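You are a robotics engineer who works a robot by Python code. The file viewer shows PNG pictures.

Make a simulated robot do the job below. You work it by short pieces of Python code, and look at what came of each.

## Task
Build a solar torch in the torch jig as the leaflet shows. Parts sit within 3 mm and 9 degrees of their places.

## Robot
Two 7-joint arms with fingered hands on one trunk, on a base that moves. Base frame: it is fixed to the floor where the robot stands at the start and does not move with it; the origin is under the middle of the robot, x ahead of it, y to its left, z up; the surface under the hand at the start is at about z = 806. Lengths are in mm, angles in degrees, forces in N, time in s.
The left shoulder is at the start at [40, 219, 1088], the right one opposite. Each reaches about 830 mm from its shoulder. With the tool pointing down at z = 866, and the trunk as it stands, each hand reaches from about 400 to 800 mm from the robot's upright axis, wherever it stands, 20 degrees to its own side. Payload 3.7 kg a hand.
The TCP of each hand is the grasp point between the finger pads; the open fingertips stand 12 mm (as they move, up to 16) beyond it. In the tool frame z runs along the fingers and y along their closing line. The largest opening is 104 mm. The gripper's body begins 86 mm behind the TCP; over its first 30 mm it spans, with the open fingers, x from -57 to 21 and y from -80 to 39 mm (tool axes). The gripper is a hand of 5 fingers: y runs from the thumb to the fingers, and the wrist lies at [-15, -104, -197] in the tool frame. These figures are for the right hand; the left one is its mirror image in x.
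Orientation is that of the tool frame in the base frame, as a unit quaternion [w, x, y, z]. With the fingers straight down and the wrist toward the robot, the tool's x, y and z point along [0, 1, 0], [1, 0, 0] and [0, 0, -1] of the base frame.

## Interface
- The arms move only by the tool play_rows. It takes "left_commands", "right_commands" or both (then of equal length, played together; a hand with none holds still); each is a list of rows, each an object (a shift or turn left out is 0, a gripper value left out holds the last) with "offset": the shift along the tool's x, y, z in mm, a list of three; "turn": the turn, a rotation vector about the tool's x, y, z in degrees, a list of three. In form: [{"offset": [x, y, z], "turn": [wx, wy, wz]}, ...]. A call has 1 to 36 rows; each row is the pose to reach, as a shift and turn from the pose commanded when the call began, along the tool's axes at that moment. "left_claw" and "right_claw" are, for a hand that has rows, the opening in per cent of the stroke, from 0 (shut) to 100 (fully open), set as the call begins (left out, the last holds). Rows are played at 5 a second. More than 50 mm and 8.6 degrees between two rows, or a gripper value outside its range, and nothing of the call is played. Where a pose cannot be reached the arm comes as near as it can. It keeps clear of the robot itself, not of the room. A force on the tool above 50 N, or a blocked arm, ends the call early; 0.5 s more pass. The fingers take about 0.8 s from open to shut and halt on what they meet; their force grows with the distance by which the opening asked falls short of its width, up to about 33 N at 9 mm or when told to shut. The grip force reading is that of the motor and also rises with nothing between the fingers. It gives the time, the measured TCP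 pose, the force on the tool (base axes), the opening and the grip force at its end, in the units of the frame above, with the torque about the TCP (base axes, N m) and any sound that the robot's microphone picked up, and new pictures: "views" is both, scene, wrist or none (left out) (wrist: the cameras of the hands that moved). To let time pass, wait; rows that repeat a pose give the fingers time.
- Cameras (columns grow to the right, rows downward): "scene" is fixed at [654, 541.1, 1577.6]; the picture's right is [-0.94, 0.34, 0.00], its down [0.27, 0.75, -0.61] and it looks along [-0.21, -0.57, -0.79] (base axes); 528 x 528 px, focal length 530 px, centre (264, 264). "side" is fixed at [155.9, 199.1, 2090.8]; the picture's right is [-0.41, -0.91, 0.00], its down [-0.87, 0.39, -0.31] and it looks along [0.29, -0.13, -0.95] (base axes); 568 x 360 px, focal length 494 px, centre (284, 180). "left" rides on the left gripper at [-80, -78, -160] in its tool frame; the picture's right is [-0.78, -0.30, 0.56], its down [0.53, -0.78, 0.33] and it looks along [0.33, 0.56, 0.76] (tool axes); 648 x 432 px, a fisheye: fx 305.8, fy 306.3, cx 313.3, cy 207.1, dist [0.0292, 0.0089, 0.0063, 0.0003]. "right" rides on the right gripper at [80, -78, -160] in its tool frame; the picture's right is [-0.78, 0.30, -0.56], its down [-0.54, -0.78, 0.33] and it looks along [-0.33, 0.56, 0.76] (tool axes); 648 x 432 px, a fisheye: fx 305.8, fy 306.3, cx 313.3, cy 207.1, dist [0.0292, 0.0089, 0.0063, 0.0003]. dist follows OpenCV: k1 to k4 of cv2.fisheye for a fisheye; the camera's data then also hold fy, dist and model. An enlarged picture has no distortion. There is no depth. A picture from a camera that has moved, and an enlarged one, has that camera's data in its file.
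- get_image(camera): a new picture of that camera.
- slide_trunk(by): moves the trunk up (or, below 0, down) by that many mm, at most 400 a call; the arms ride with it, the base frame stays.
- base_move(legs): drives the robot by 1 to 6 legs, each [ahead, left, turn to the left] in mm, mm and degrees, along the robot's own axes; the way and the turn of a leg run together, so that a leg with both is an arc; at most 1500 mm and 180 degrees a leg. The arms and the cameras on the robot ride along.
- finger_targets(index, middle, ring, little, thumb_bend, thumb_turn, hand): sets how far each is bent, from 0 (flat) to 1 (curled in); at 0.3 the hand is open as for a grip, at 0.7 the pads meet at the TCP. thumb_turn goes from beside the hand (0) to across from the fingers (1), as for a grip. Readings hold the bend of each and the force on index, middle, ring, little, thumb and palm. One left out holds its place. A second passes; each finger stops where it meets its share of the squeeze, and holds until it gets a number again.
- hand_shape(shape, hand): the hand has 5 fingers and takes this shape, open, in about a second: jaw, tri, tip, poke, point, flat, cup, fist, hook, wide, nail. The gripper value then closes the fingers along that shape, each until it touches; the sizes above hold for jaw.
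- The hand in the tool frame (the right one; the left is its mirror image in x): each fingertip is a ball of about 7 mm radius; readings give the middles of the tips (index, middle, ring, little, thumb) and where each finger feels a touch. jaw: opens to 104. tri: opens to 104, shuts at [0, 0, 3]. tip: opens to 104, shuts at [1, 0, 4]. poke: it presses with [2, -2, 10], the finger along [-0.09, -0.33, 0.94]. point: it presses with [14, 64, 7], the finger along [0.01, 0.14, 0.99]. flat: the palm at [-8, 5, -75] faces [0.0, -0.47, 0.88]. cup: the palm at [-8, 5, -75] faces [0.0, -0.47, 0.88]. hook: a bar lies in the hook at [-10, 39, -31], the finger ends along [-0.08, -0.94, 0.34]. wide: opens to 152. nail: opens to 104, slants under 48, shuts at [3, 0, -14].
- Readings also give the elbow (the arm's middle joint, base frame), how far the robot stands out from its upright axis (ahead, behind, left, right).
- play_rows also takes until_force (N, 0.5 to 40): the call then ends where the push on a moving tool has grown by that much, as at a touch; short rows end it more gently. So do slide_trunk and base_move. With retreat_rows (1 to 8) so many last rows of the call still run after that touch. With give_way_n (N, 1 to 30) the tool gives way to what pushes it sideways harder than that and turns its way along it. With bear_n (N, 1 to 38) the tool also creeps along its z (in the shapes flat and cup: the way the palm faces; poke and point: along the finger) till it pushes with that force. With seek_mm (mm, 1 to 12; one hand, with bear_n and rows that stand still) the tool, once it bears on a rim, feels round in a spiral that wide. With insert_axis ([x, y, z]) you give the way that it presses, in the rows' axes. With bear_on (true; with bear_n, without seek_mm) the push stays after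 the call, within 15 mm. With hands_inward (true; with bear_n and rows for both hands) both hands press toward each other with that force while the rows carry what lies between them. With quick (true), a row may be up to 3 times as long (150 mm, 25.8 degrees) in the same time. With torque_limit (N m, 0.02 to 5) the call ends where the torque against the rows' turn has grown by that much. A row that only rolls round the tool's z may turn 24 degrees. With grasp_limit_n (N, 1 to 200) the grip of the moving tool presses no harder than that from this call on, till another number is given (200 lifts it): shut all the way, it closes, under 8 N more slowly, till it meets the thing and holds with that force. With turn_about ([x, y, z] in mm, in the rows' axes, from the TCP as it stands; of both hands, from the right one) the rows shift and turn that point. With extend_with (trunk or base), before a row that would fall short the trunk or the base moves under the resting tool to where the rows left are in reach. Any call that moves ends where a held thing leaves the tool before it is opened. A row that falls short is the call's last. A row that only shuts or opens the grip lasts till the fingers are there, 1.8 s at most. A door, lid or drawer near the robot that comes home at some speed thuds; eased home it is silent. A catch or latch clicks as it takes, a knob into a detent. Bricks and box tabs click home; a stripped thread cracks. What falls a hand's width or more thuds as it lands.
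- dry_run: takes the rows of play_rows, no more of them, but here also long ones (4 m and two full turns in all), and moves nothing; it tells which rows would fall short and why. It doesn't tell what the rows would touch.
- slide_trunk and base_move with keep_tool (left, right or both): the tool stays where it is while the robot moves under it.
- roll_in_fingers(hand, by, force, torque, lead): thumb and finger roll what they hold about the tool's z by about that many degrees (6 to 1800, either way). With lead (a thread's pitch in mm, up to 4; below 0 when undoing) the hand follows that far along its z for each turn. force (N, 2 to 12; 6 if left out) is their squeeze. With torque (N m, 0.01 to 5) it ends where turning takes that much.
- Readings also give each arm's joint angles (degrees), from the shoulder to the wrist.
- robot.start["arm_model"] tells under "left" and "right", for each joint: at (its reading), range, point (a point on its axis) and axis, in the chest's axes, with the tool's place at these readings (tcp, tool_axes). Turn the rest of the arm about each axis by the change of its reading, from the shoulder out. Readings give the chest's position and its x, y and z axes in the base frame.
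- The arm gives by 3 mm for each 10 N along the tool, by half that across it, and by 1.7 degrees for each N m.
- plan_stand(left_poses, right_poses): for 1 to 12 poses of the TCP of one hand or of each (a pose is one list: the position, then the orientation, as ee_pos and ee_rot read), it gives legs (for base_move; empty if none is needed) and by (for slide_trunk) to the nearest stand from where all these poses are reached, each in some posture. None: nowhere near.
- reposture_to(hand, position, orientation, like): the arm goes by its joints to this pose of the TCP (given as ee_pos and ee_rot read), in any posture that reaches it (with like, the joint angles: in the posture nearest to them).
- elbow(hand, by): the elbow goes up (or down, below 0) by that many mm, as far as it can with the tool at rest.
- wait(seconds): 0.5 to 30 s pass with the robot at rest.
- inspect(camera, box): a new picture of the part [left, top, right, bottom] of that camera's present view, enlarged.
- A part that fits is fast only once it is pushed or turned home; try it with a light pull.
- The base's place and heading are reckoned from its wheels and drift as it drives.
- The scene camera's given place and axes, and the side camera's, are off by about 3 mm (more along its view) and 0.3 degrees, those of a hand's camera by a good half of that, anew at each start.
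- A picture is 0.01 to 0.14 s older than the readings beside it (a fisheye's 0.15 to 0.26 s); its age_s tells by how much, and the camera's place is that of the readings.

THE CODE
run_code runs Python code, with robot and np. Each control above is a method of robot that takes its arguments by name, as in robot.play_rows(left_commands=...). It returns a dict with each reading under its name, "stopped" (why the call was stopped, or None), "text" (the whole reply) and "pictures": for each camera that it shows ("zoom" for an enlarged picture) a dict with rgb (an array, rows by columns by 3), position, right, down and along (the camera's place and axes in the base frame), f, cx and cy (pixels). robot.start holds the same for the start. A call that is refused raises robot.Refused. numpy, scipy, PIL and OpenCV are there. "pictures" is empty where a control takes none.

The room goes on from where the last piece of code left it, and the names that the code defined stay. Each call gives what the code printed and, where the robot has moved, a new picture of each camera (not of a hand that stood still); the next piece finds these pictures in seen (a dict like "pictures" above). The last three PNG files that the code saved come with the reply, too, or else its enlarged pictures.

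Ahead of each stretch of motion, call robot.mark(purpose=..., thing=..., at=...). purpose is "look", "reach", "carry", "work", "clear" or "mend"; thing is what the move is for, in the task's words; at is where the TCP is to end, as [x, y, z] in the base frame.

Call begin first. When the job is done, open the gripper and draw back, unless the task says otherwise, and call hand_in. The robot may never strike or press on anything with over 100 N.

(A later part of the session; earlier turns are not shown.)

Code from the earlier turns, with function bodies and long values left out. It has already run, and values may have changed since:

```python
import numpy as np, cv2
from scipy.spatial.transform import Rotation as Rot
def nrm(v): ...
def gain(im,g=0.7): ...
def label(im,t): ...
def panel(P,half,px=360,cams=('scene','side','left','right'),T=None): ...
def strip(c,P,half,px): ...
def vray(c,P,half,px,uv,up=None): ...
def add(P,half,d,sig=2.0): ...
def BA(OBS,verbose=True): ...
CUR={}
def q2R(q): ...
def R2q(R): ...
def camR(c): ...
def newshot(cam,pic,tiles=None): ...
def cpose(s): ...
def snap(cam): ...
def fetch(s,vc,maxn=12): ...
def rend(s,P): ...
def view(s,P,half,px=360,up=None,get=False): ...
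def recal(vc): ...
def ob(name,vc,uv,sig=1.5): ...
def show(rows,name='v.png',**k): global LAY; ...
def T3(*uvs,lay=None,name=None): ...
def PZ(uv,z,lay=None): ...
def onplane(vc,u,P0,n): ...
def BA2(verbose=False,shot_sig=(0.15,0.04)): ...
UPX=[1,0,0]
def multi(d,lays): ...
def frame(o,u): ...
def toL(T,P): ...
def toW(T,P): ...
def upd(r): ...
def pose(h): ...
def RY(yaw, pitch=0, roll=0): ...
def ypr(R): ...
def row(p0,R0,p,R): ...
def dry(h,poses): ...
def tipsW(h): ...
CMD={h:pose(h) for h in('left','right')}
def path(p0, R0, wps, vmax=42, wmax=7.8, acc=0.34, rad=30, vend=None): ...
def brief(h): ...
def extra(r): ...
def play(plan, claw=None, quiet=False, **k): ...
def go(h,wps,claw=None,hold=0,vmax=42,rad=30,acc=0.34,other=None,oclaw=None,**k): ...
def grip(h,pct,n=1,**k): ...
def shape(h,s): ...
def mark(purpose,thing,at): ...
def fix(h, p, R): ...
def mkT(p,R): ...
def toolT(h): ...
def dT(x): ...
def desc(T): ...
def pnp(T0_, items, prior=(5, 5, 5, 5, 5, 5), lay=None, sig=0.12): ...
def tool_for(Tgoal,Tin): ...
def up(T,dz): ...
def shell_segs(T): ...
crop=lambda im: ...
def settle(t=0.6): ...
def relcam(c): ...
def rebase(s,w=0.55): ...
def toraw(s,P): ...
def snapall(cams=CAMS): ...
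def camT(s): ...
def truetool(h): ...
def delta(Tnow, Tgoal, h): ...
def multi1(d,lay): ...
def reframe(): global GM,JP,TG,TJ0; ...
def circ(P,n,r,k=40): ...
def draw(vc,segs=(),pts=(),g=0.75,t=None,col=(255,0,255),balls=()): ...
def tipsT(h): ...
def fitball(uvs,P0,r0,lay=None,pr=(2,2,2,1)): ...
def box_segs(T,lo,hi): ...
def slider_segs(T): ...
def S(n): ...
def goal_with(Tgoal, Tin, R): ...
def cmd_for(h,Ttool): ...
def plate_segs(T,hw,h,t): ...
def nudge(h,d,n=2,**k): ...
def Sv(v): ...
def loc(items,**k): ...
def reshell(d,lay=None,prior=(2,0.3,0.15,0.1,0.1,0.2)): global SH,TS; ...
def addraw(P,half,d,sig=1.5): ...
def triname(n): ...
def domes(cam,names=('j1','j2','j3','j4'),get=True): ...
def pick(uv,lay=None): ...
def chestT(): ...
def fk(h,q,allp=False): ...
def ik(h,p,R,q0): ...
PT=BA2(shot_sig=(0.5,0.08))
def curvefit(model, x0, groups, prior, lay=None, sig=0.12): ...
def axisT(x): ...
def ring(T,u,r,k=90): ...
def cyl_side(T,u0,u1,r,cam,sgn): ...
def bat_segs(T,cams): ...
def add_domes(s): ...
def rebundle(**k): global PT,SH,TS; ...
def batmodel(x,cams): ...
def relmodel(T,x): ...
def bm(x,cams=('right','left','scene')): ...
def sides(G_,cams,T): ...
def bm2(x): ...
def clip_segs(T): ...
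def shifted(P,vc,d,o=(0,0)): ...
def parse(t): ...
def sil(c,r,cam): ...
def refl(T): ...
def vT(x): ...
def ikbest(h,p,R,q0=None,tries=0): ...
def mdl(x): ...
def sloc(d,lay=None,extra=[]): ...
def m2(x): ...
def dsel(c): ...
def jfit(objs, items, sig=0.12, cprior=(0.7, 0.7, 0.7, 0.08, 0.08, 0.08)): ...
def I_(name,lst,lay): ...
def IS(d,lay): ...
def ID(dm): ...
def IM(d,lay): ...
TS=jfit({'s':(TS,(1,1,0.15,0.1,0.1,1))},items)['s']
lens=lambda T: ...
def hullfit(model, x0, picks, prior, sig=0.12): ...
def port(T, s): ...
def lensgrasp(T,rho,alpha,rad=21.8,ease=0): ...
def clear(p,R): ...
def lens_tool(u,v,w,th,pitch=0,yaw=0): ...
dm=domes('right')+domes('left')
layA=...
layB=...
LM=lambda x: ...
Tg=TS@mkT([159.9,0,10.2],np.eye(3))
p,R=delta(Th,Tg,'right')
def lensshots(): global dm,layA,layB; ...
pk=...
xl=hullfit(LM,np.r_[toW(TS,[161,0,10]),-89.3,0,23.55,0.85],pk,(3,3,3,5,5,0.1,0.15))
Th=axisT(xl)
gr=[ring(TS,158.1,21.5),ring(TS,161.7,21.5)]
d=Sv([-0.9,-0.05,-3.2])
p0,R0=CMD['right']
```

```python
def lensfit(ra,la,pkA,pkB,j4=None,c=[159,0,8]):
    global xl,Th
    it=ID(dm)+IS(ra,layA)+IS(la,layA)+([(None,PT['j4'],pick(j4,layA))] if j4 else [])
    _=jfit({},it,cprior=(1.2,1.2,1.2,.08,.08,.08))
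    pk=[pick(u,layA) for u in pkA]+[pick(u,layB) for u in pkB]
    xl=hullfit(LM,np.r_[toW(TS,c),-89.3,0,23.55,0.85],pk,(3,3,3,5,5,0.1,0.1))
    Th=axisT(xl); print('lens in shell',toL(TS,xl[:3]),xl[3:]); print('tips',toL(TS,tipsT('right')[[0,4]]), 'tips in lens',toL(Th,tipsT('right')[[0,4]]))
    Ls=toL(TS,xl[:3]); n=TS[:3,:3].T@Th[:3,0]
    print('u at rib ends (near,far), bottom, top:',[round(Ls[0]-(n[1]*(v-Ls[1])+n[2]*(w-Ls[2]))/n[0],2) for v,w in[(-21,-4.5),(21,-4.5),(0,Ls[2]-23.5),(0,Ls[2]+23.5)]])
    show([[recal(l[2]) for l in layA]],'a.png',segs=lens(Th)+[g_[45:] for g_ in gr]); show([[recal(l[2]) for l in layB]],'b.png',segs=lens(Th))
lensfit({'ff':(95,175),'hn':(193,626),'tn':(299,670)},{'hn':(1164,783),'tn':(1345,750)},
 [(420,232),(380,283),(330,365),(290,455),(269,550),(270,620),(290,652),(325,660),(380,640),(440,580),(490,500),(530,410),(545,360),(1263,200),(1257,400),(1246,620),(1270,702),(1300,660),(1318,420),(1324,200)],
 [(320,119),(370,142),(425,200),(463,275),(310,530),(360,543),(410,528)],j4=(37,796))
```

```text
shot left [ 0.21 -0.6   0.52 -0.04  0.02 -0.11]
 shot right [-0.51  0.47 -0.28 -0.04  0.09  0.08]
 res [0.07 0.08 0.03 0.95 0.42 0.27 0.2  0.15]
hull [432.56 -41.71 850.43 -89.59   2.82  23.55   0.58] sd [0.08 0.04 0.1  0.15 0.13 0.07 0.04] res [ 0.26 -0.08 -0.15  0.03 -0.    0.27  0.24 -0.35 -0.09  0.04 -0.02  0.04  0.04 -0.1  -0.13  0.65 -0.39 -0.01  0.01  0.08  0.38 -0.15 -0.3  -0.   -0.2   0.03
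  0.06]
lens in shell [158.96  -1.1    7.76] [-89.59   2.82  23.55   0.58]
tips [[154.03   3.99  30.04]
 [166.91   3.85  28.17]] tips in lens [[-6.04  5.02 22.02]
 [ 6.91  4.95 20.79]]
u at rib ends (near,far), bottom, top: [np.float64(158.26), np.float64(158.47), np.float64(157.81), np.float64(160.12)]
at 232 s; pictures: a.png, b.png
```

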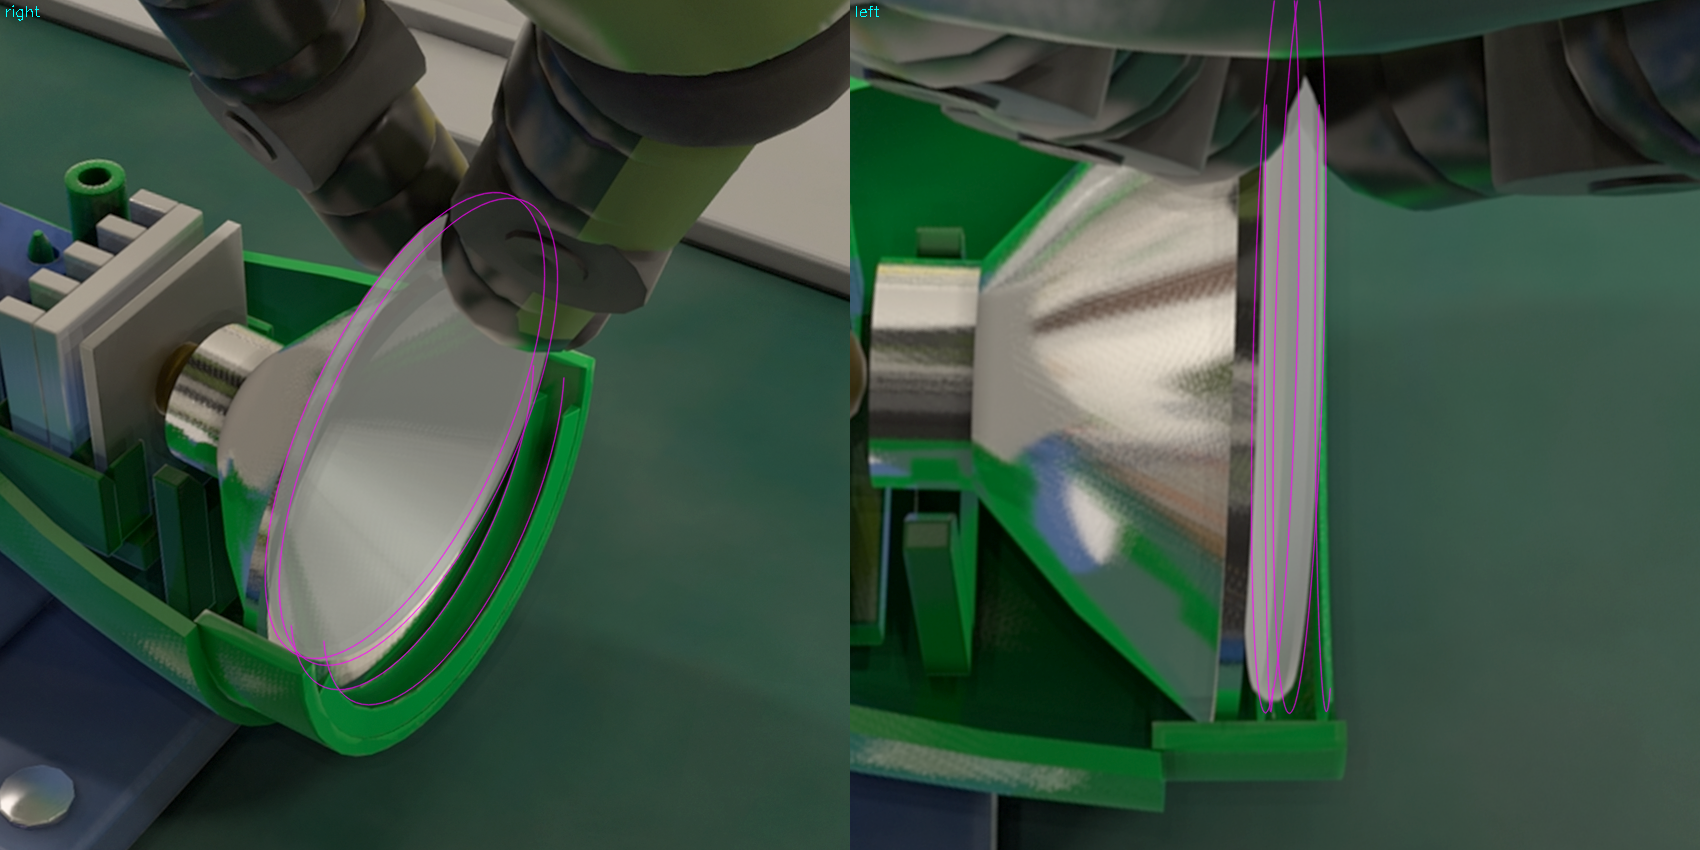

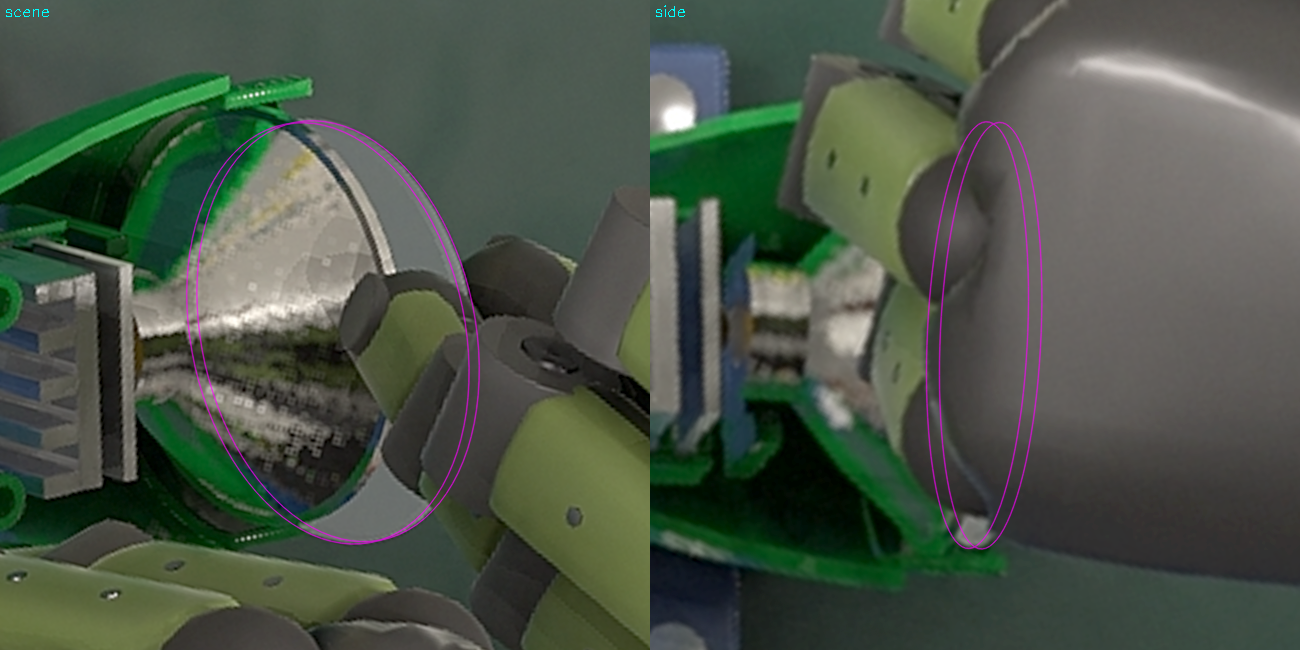

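```python
Tg=TS@mkT([160.0,-0.1,7.4],Rot.from_euler('y',0.5,degrees=True).as_matrix())
p,R=delta(Th,Tg,'right'); print(toL(TS,p)-toL(TS,CMD['right'][0]),ypr(R))
mark('carry','lens',p)
r=go('right',[(p,R,1.5)],hold=3,until_force=2.5)
lensshots()
```

```text
[-0.01  0.95 -0.33] [ 88.1   -5.78 -20.62]
right p=[438.4 -41.2 874. ] ypr=[ 87.71  -5.84 -20.86] F=[-0.3  0.   0.4] gap=0.0 grip=1.4 ff=[2.1, 0.1, 0.0, 0.0, 2.1, 0.0] err [ 0.19  0.28 -0.45]
  t 233.4 stopped: None | left_mean force: [-0.08, 0.17, -0.09] | left_touch: [[-1.1, 2.1, 4.4], -, -, -, [-0.4, -2.4, 3.3]] | right_mean force: [-0.36, 0.17, -0.1] | right_touch: [[0.6, 0.0, 4.1], -, -, -, [1.5, -2.5, 3.5]] | right joints allow a turn about the tool's z of: [100.0, -160.0]
right domes [('j3', [-0.31, 1.01])]
left domes [('j3', [-0.66, 0.45])]
at 233 s; pictures: scene, side, a.png, b.png
```

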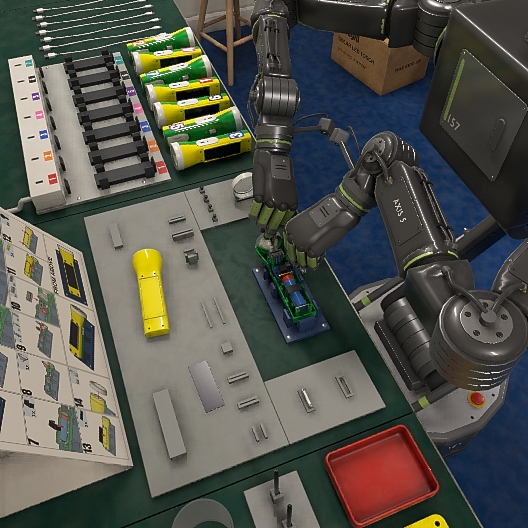

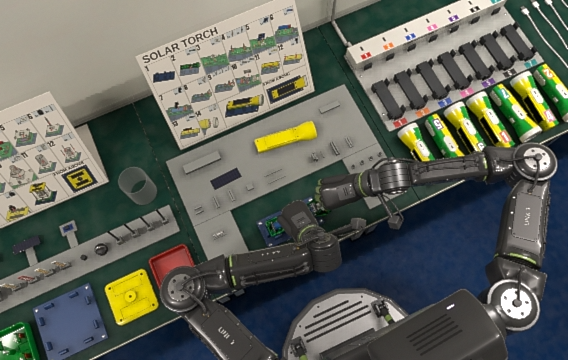

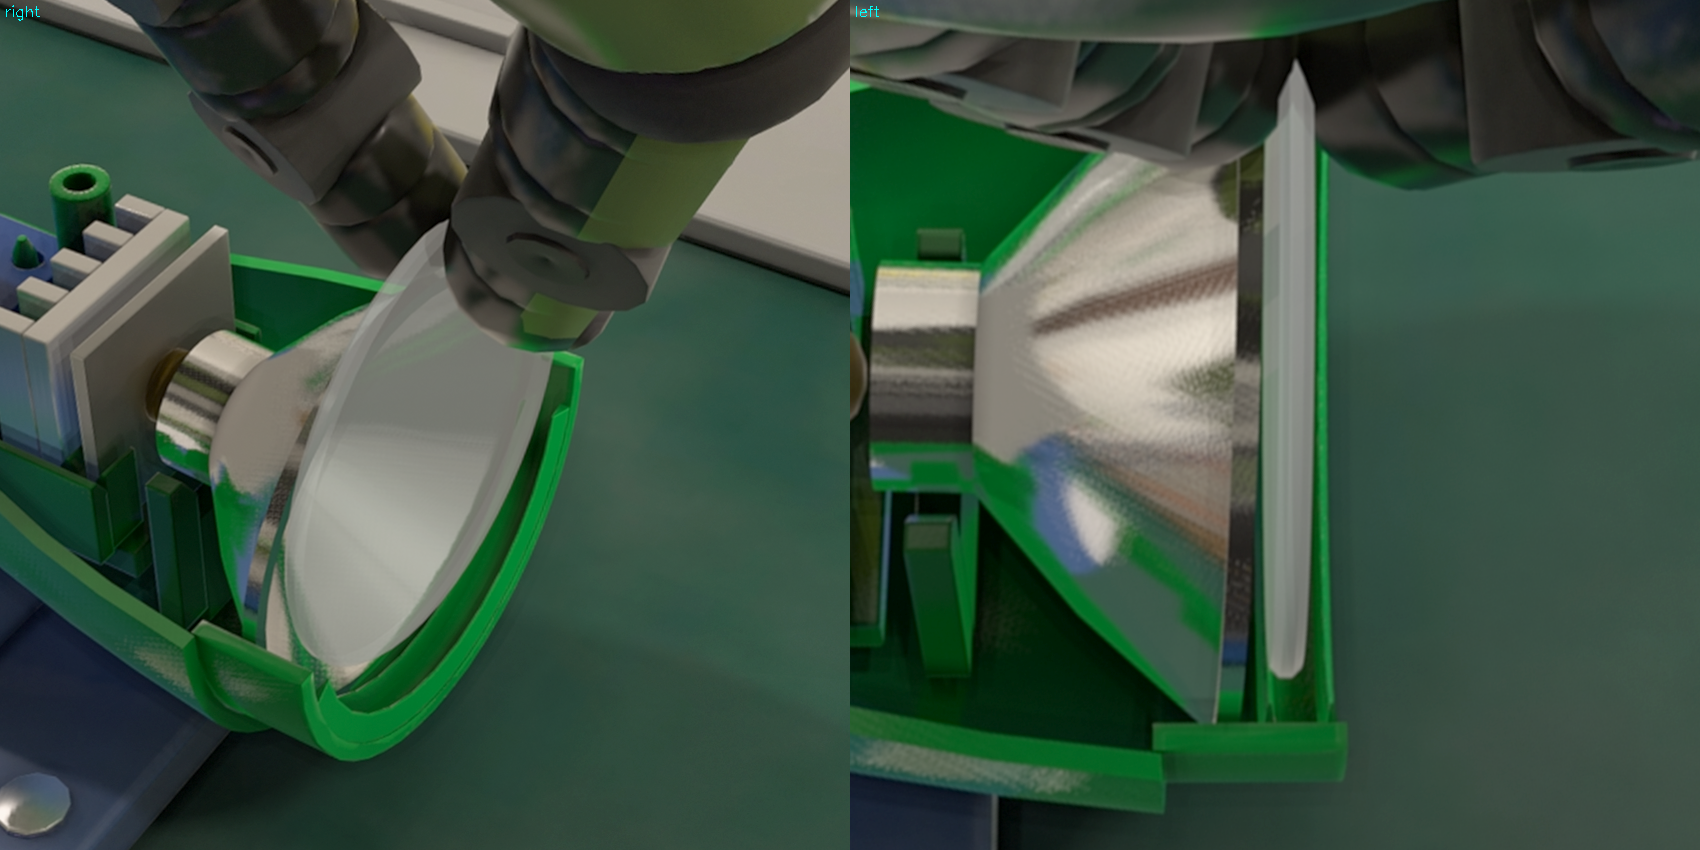

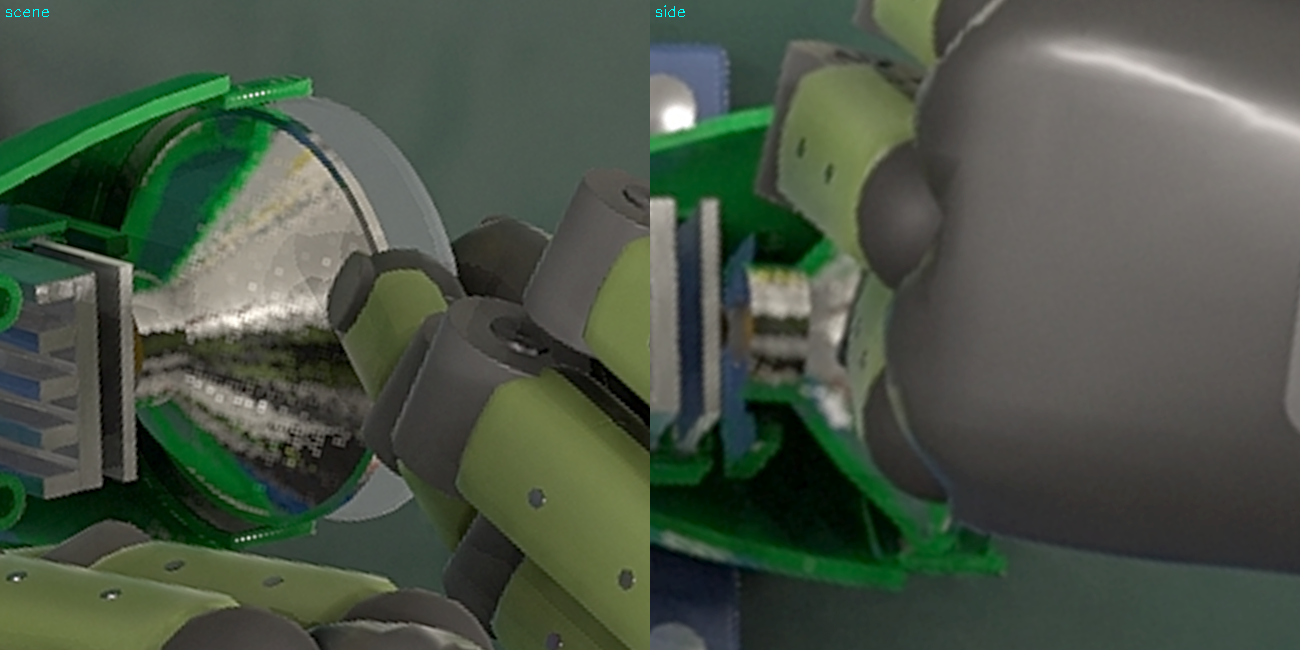

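```python
lensfit({'ff':(80,180),'hn':(191,633),'tn':(300,678)},{'hn':(1164,784),'tn':(1345,751)},
 [(420,238),(380,290),(335,365),(300,455),(286,550),(291,620),(312,656),(340,664),(390,646),(450,585),(500,505),(537,420),(552,362),(1264,200),(1263,400),(1266,620),(1286,679),(1306,640),(1313,420),(1316,200)],
 [(300,96),(350,113),(410,172),(453,258),(335,519),(365,520),(400,507)],j4=(33,804))
```

```text
shot left [ 0.19 -0.66  0.54 -0.03  0.02 -0.1 ]
 shot right [-0.19  1.09 -0.5  -0.02  0.11  0.03]
 res [0.04 0.08 0.07 1.08 0.32 0.27 0.2  0.25]
hull [434.95 -41.87 849.05 -89.41   0.78  23.47   0.84] sd [0.09 0.04 0.1  0.17 0.12 0.07 0.04] res [-0.05 -0.16  0.08  0.15 -0.25 -0.19  0.2  -0.14 -0.22 -0.06  0.15  0.38  0.33  0.11  0.07  0.07 -0.4   0.01 -0.05  0.05  0.35 -0.3  -0.5  -0.1   0.06  0.32
  0.2 ]
lens in shell [159.15   1.28   6.37] [-89.41   0.78  23.47   0.84]
tips [[153.7    6.07  28.4 ]
 [166.64   5.93  27.03]] tips in lens [[-5.75  4.74 21.96]
 [ 7.21  4.62 20.77]]
u at rib ends (near,far), bottom, top: [np.float64(158.96), np.float64(159.04), np.float64(158.82), np.float64(159.46)]
at 233 s; pictures: a.png, b.png
```

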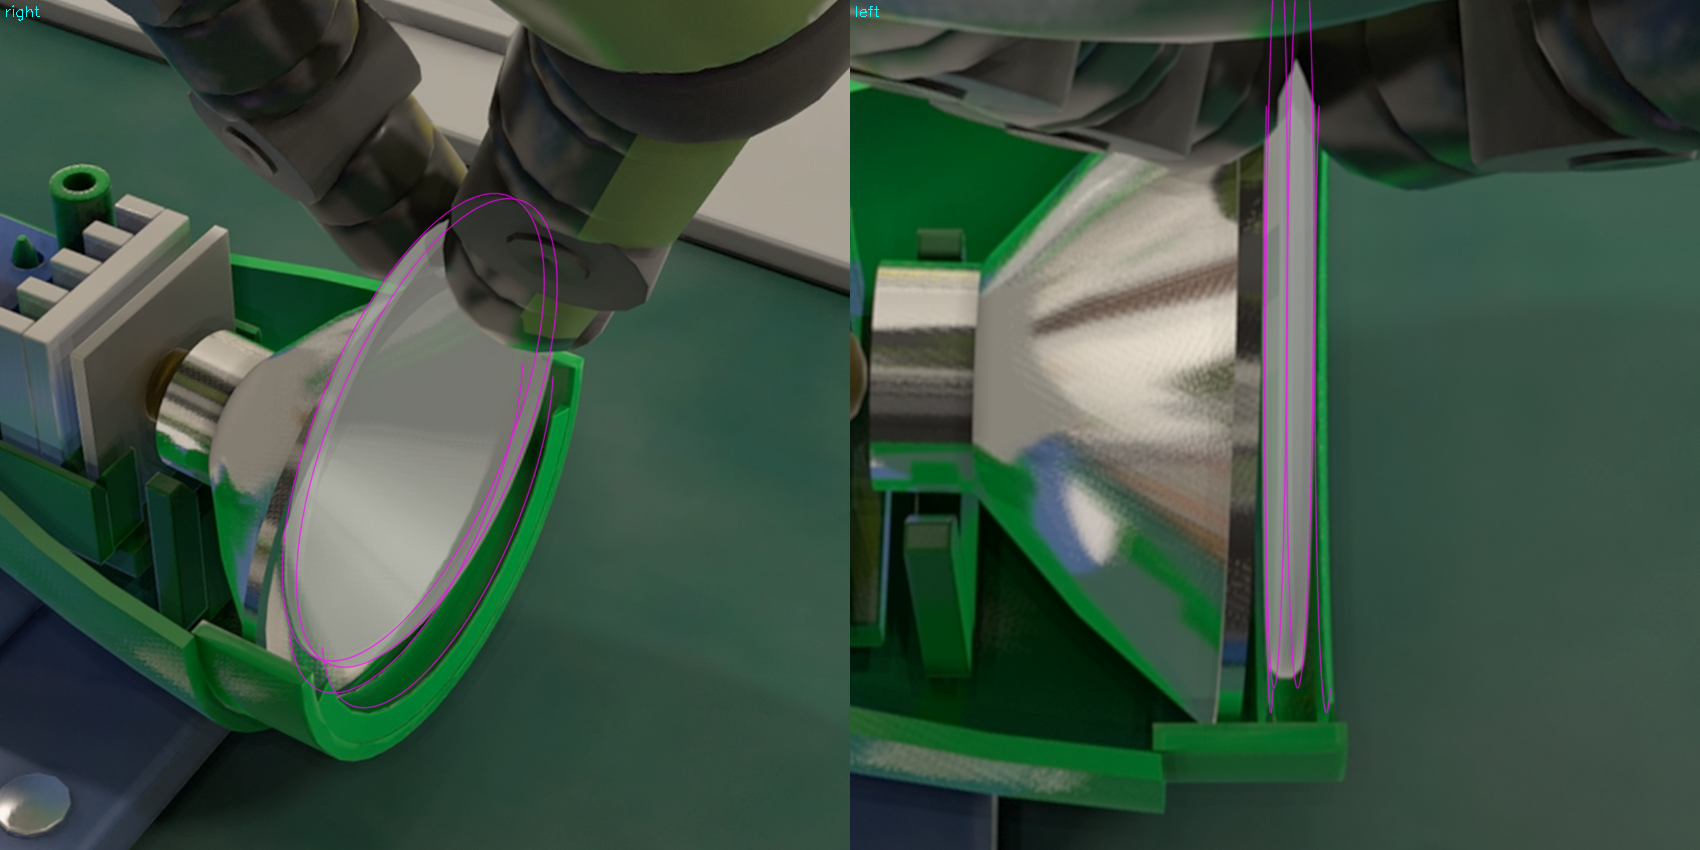

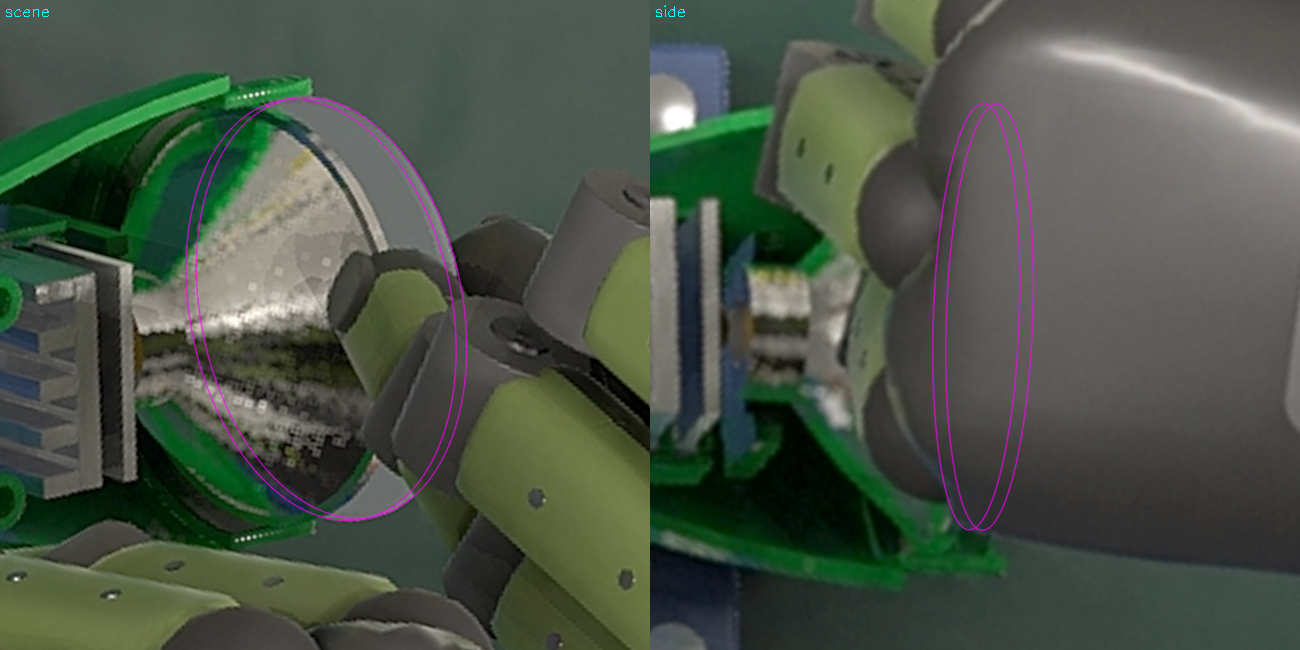

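```python
d=Sv([0.85,-0.8,-0.4]); mark('carry','lens',CMD['right'][0]+d)
r=nudge('right',d,n=2,until_force=2.5)
lensshots()
```

```text
right p=[438.7 -43.6 873.8] ypr=[ 87.93  -5.79 -20.88] F=[ 0.9 -0.8  0.2] gap=0.0 grip=1.2 ff=[2.1, 0.0, 0.0, 0.1, 2.1, 0.0] err [ 1.28 -1.26 -0.25]
  t 234.3 stopped: None | left_touch: [[-0.6, 2.1, 4.2], -, -, -, [-0.8, -1.9, 2.5]] | right_touch: [[1.0, -0.8, 4.5], -, -, -, [1.4, -1.9, 4.2]] | right joints allow a turn about the tool's z of: [100.0, -160.0]
right domes [('j3', [-0.23, 0.84])]
left domes [('j3', [-0.66, 0.4])]
at 236 s; pictures: scene, side, a.png, b.png
```

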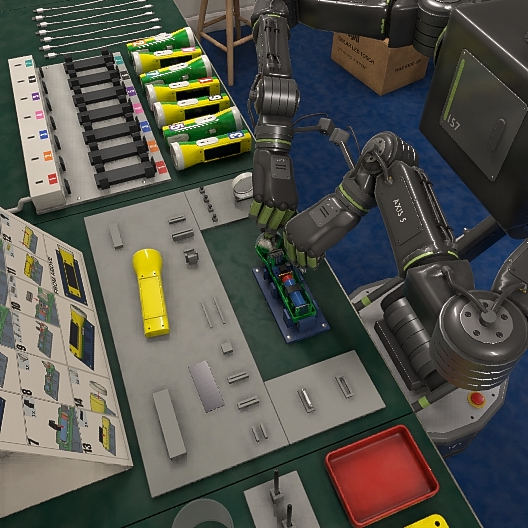

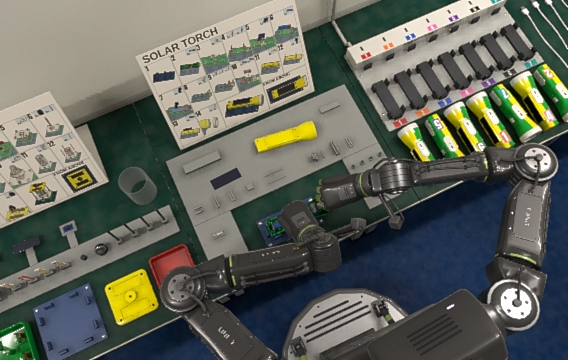

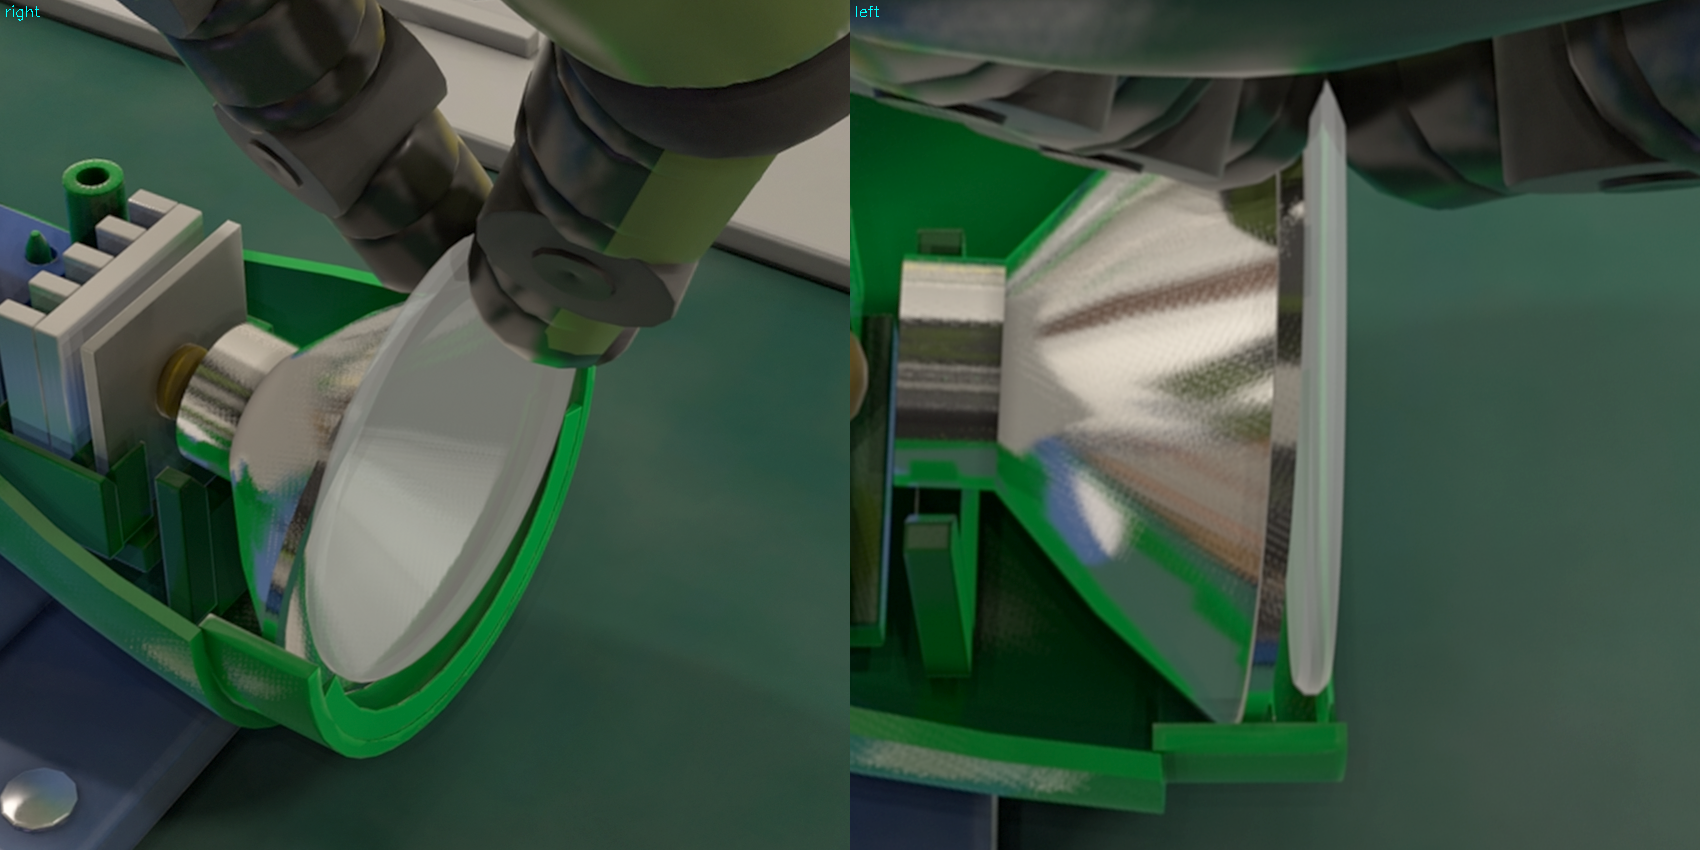

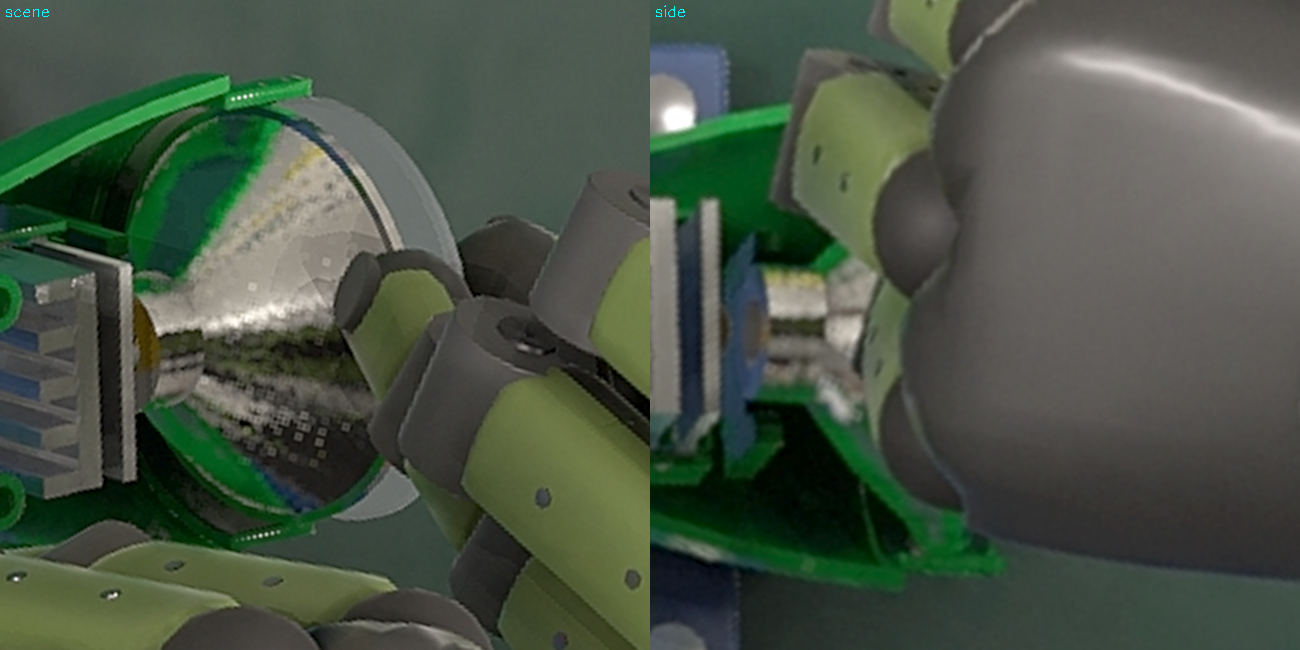

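```python
lensfit({'ff':(93,175),'hn':(200,626),'tn':(308,675)},{'hn':(1164,784),'tn':(1345,751)},
 [(440,258),(400,305),(355,380),(320,470),(305,560),(310,630),(330,670),(360,682),(410,664),(470,600),(520,520),(557,440),(574,372),(1303,220),(1299,400),(1288,620),(1310,694),(1336,640),(1345,420),(1346,200)],
 [(300,96),(355,115),(415,175),(458,260),(340,520),(372,519),(405,505)],j4=(39,799))
v1=view('left',toW(TS,[160,-20,-3]),8,700,UPX,get=True); v2=view('right',toW(TS,[160,-20,-4]),10,700,np.array([0,0,1.]),get=True); show([[v1,v2]],'c.png',g=0.6); None
```

```text
shot left [ 0.18 -0.65  0.51 -0.04  0.02 -0.12]
 shot right [-0.72  0.21  0.6  -0.07  0.13  0.1 ]
 res [0.09 0.08 0.03 1.36 0.14 0.27 0.2  0.13]
hull [434.22 -43.64 848.07 -89.56   0.55  23.34   0.78] sd [0.1  0.07 0.1  0.19 0.17 0.09 0.05] res [-0.09  0.08  0.24  0.23 -0.1  -0.25  0.14  0.05 -0.11 -0.27 -0.15  0.17  0.04 -0.63 -0.48  0.4  -0.4   0.12  0.2   0.2   0.91 -0.18 -0.55 -0.1   0.09  0.12
 -0.13]
lens in shell [160.91   0.53   5.39] [-89.56   0.55  23.34   0.78]
tips [[155.46   5.63  27.25]
 [168.4    5.51  25.89]] tips in lens [[-5.68  5.04 21.81]
 [ 7.27  4.97 20.58]]
u at rib ends (near,far), bottom, top: [np.float64(160.72), np.float64(160.91), np.float64(160.68), np.float64(161.14)]
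at 236 s; pictures: a.png, b.png, c.png
```

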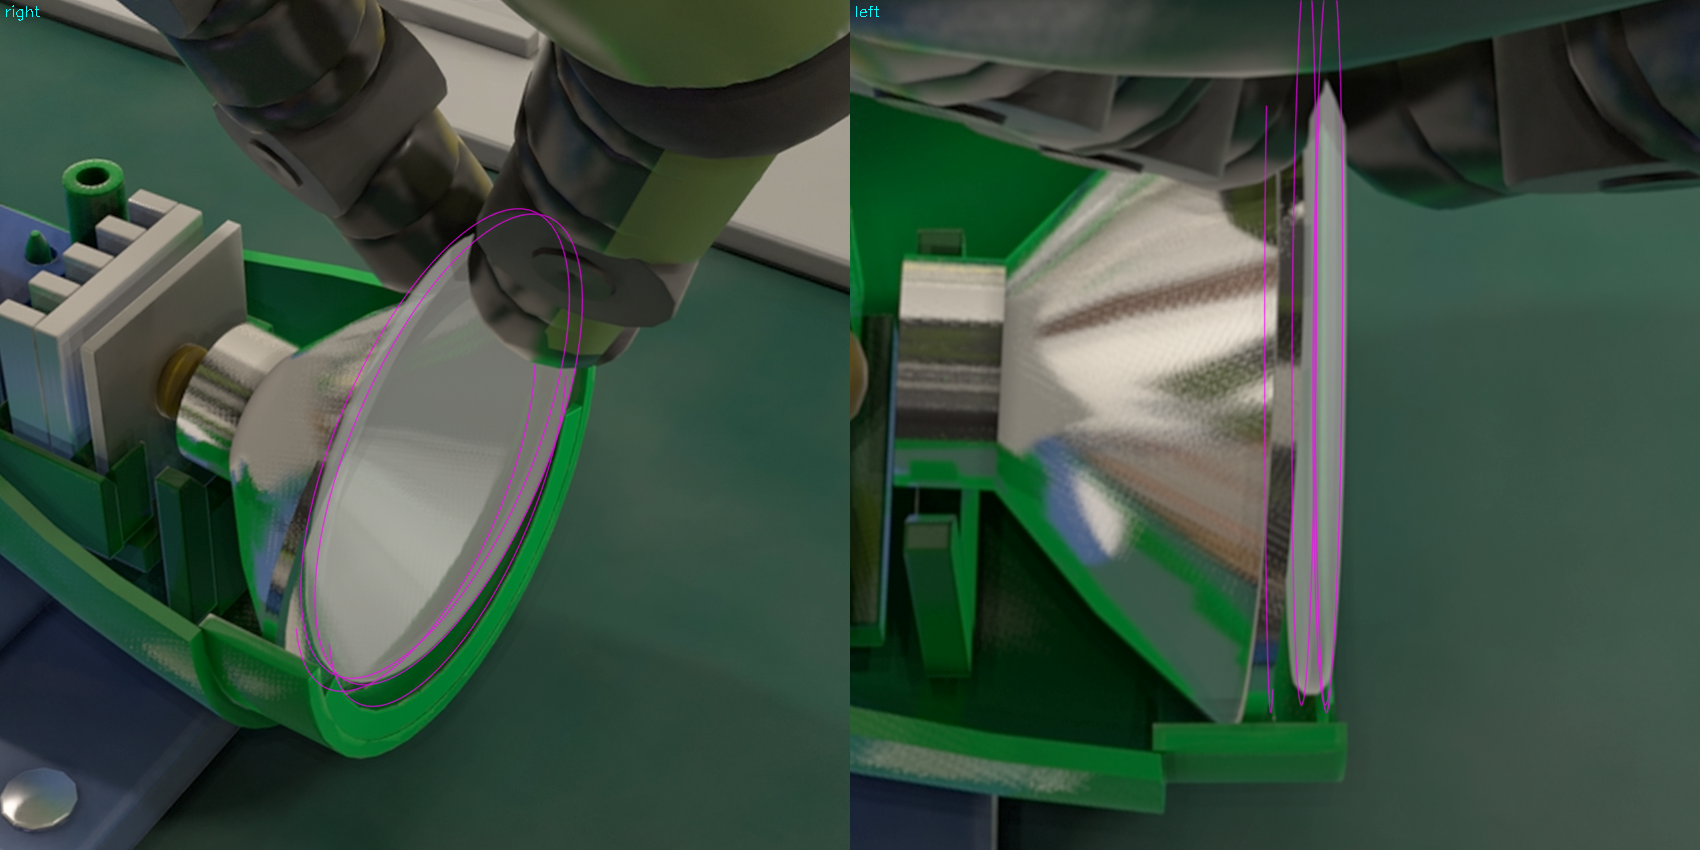

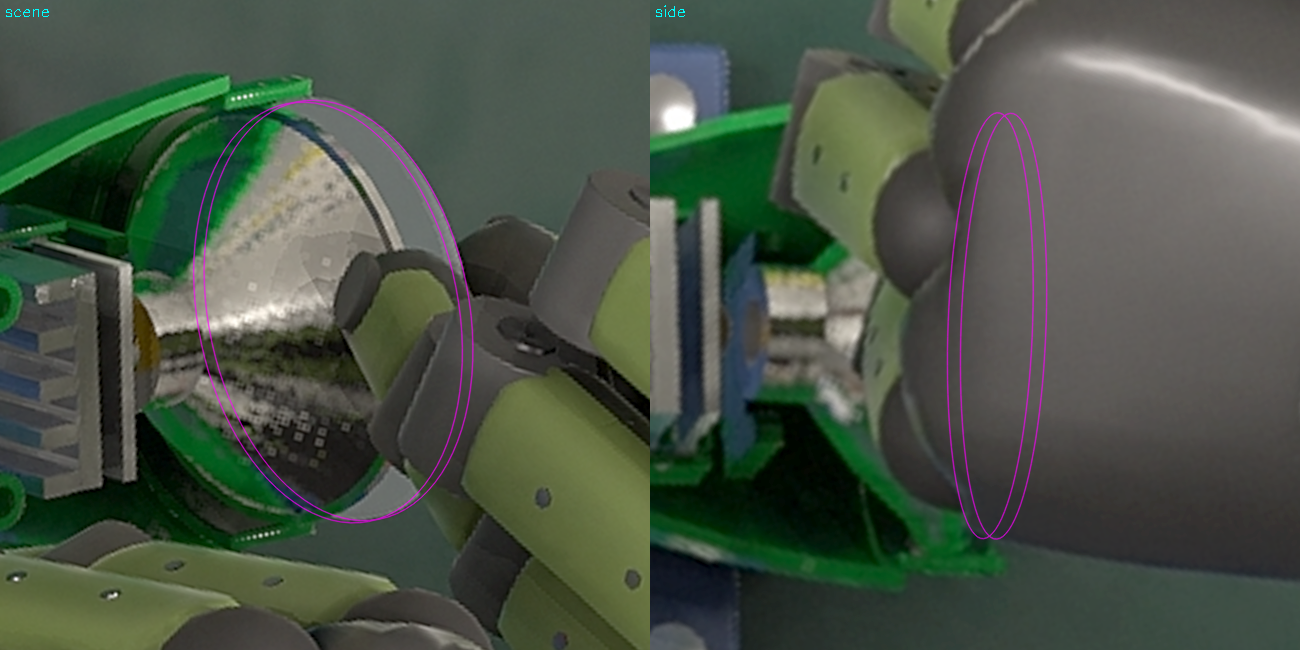

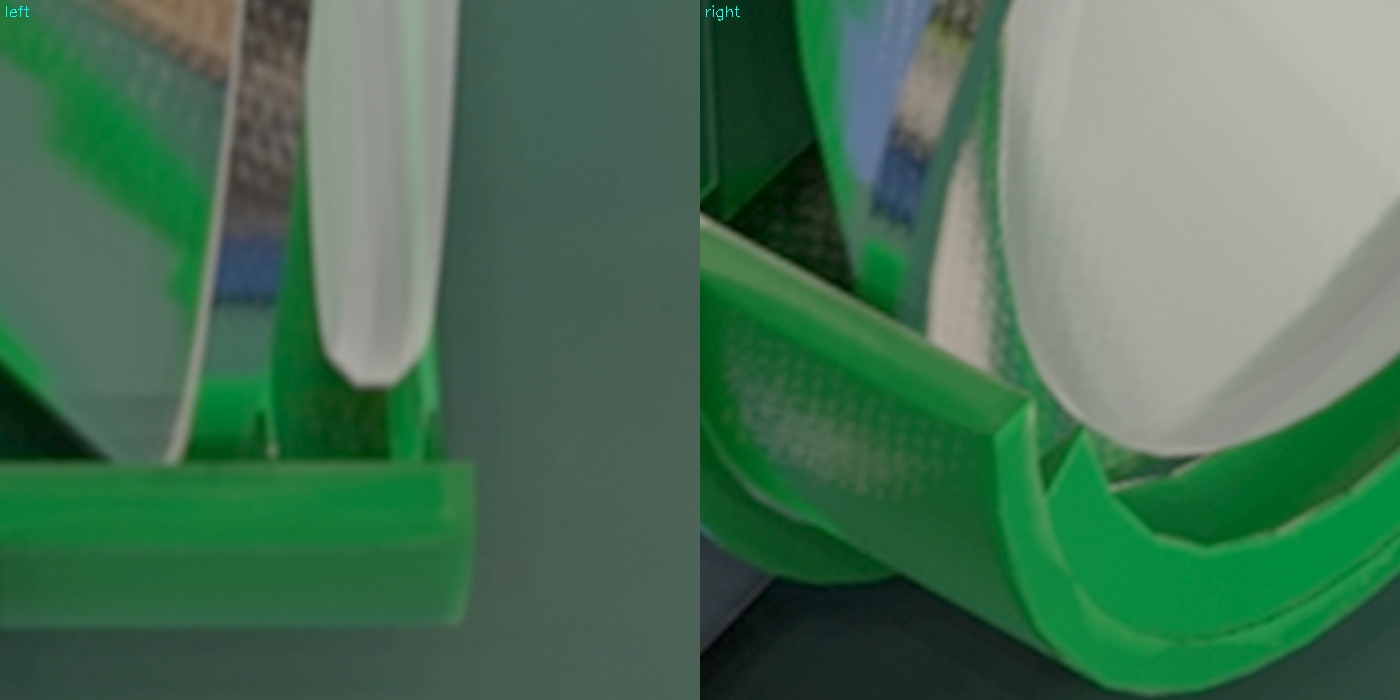

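```python
d=Sv([-0.5,-0.15,0.0]); mark('carry','lens',CMD['right'][0]+d)
r=nudge('right',d,n=1,until_force=2.5)
lensshots()
v1=view('left',toW(TS,[160,-20,-3]),8,700,UPX,get=True); v2=view('right',toW(TS,[160,-20,-4]),10,700,np.array([0,0,1.]),get=True); show([[v1,v2]],'c.png',g=0.6); None
```

```text
right p=[438.4 -41.2 873.3] ypr=[ 87.82  -5.82 -20.87] F=[ 0.4 -0.5  0.1] gap=0.0 grip=1.3 ff=[2.1, 0.1, 0.0, 0.1, 2.1, 0.0] err [ 1.13  0.65 -0.75]
  t 236.3 stopped: None | left_touch: [[-0.7, 1.9, 3.9], -, -, -, [-0.4, -2.0, 3.8]] | right_touch: [[1.1, -0.1, 3.7], -, -, -, [1.0, -1.6, 4.3]] | right joints allow a turn about the tool's z of: [100.0, -160.0]
right domes [('j3', [-0.77, 0.35])]
left domes [('j3', [-0.72, 0.37])]
at 236 s; pictures: scene, side, a.png, b.png, c.png
```

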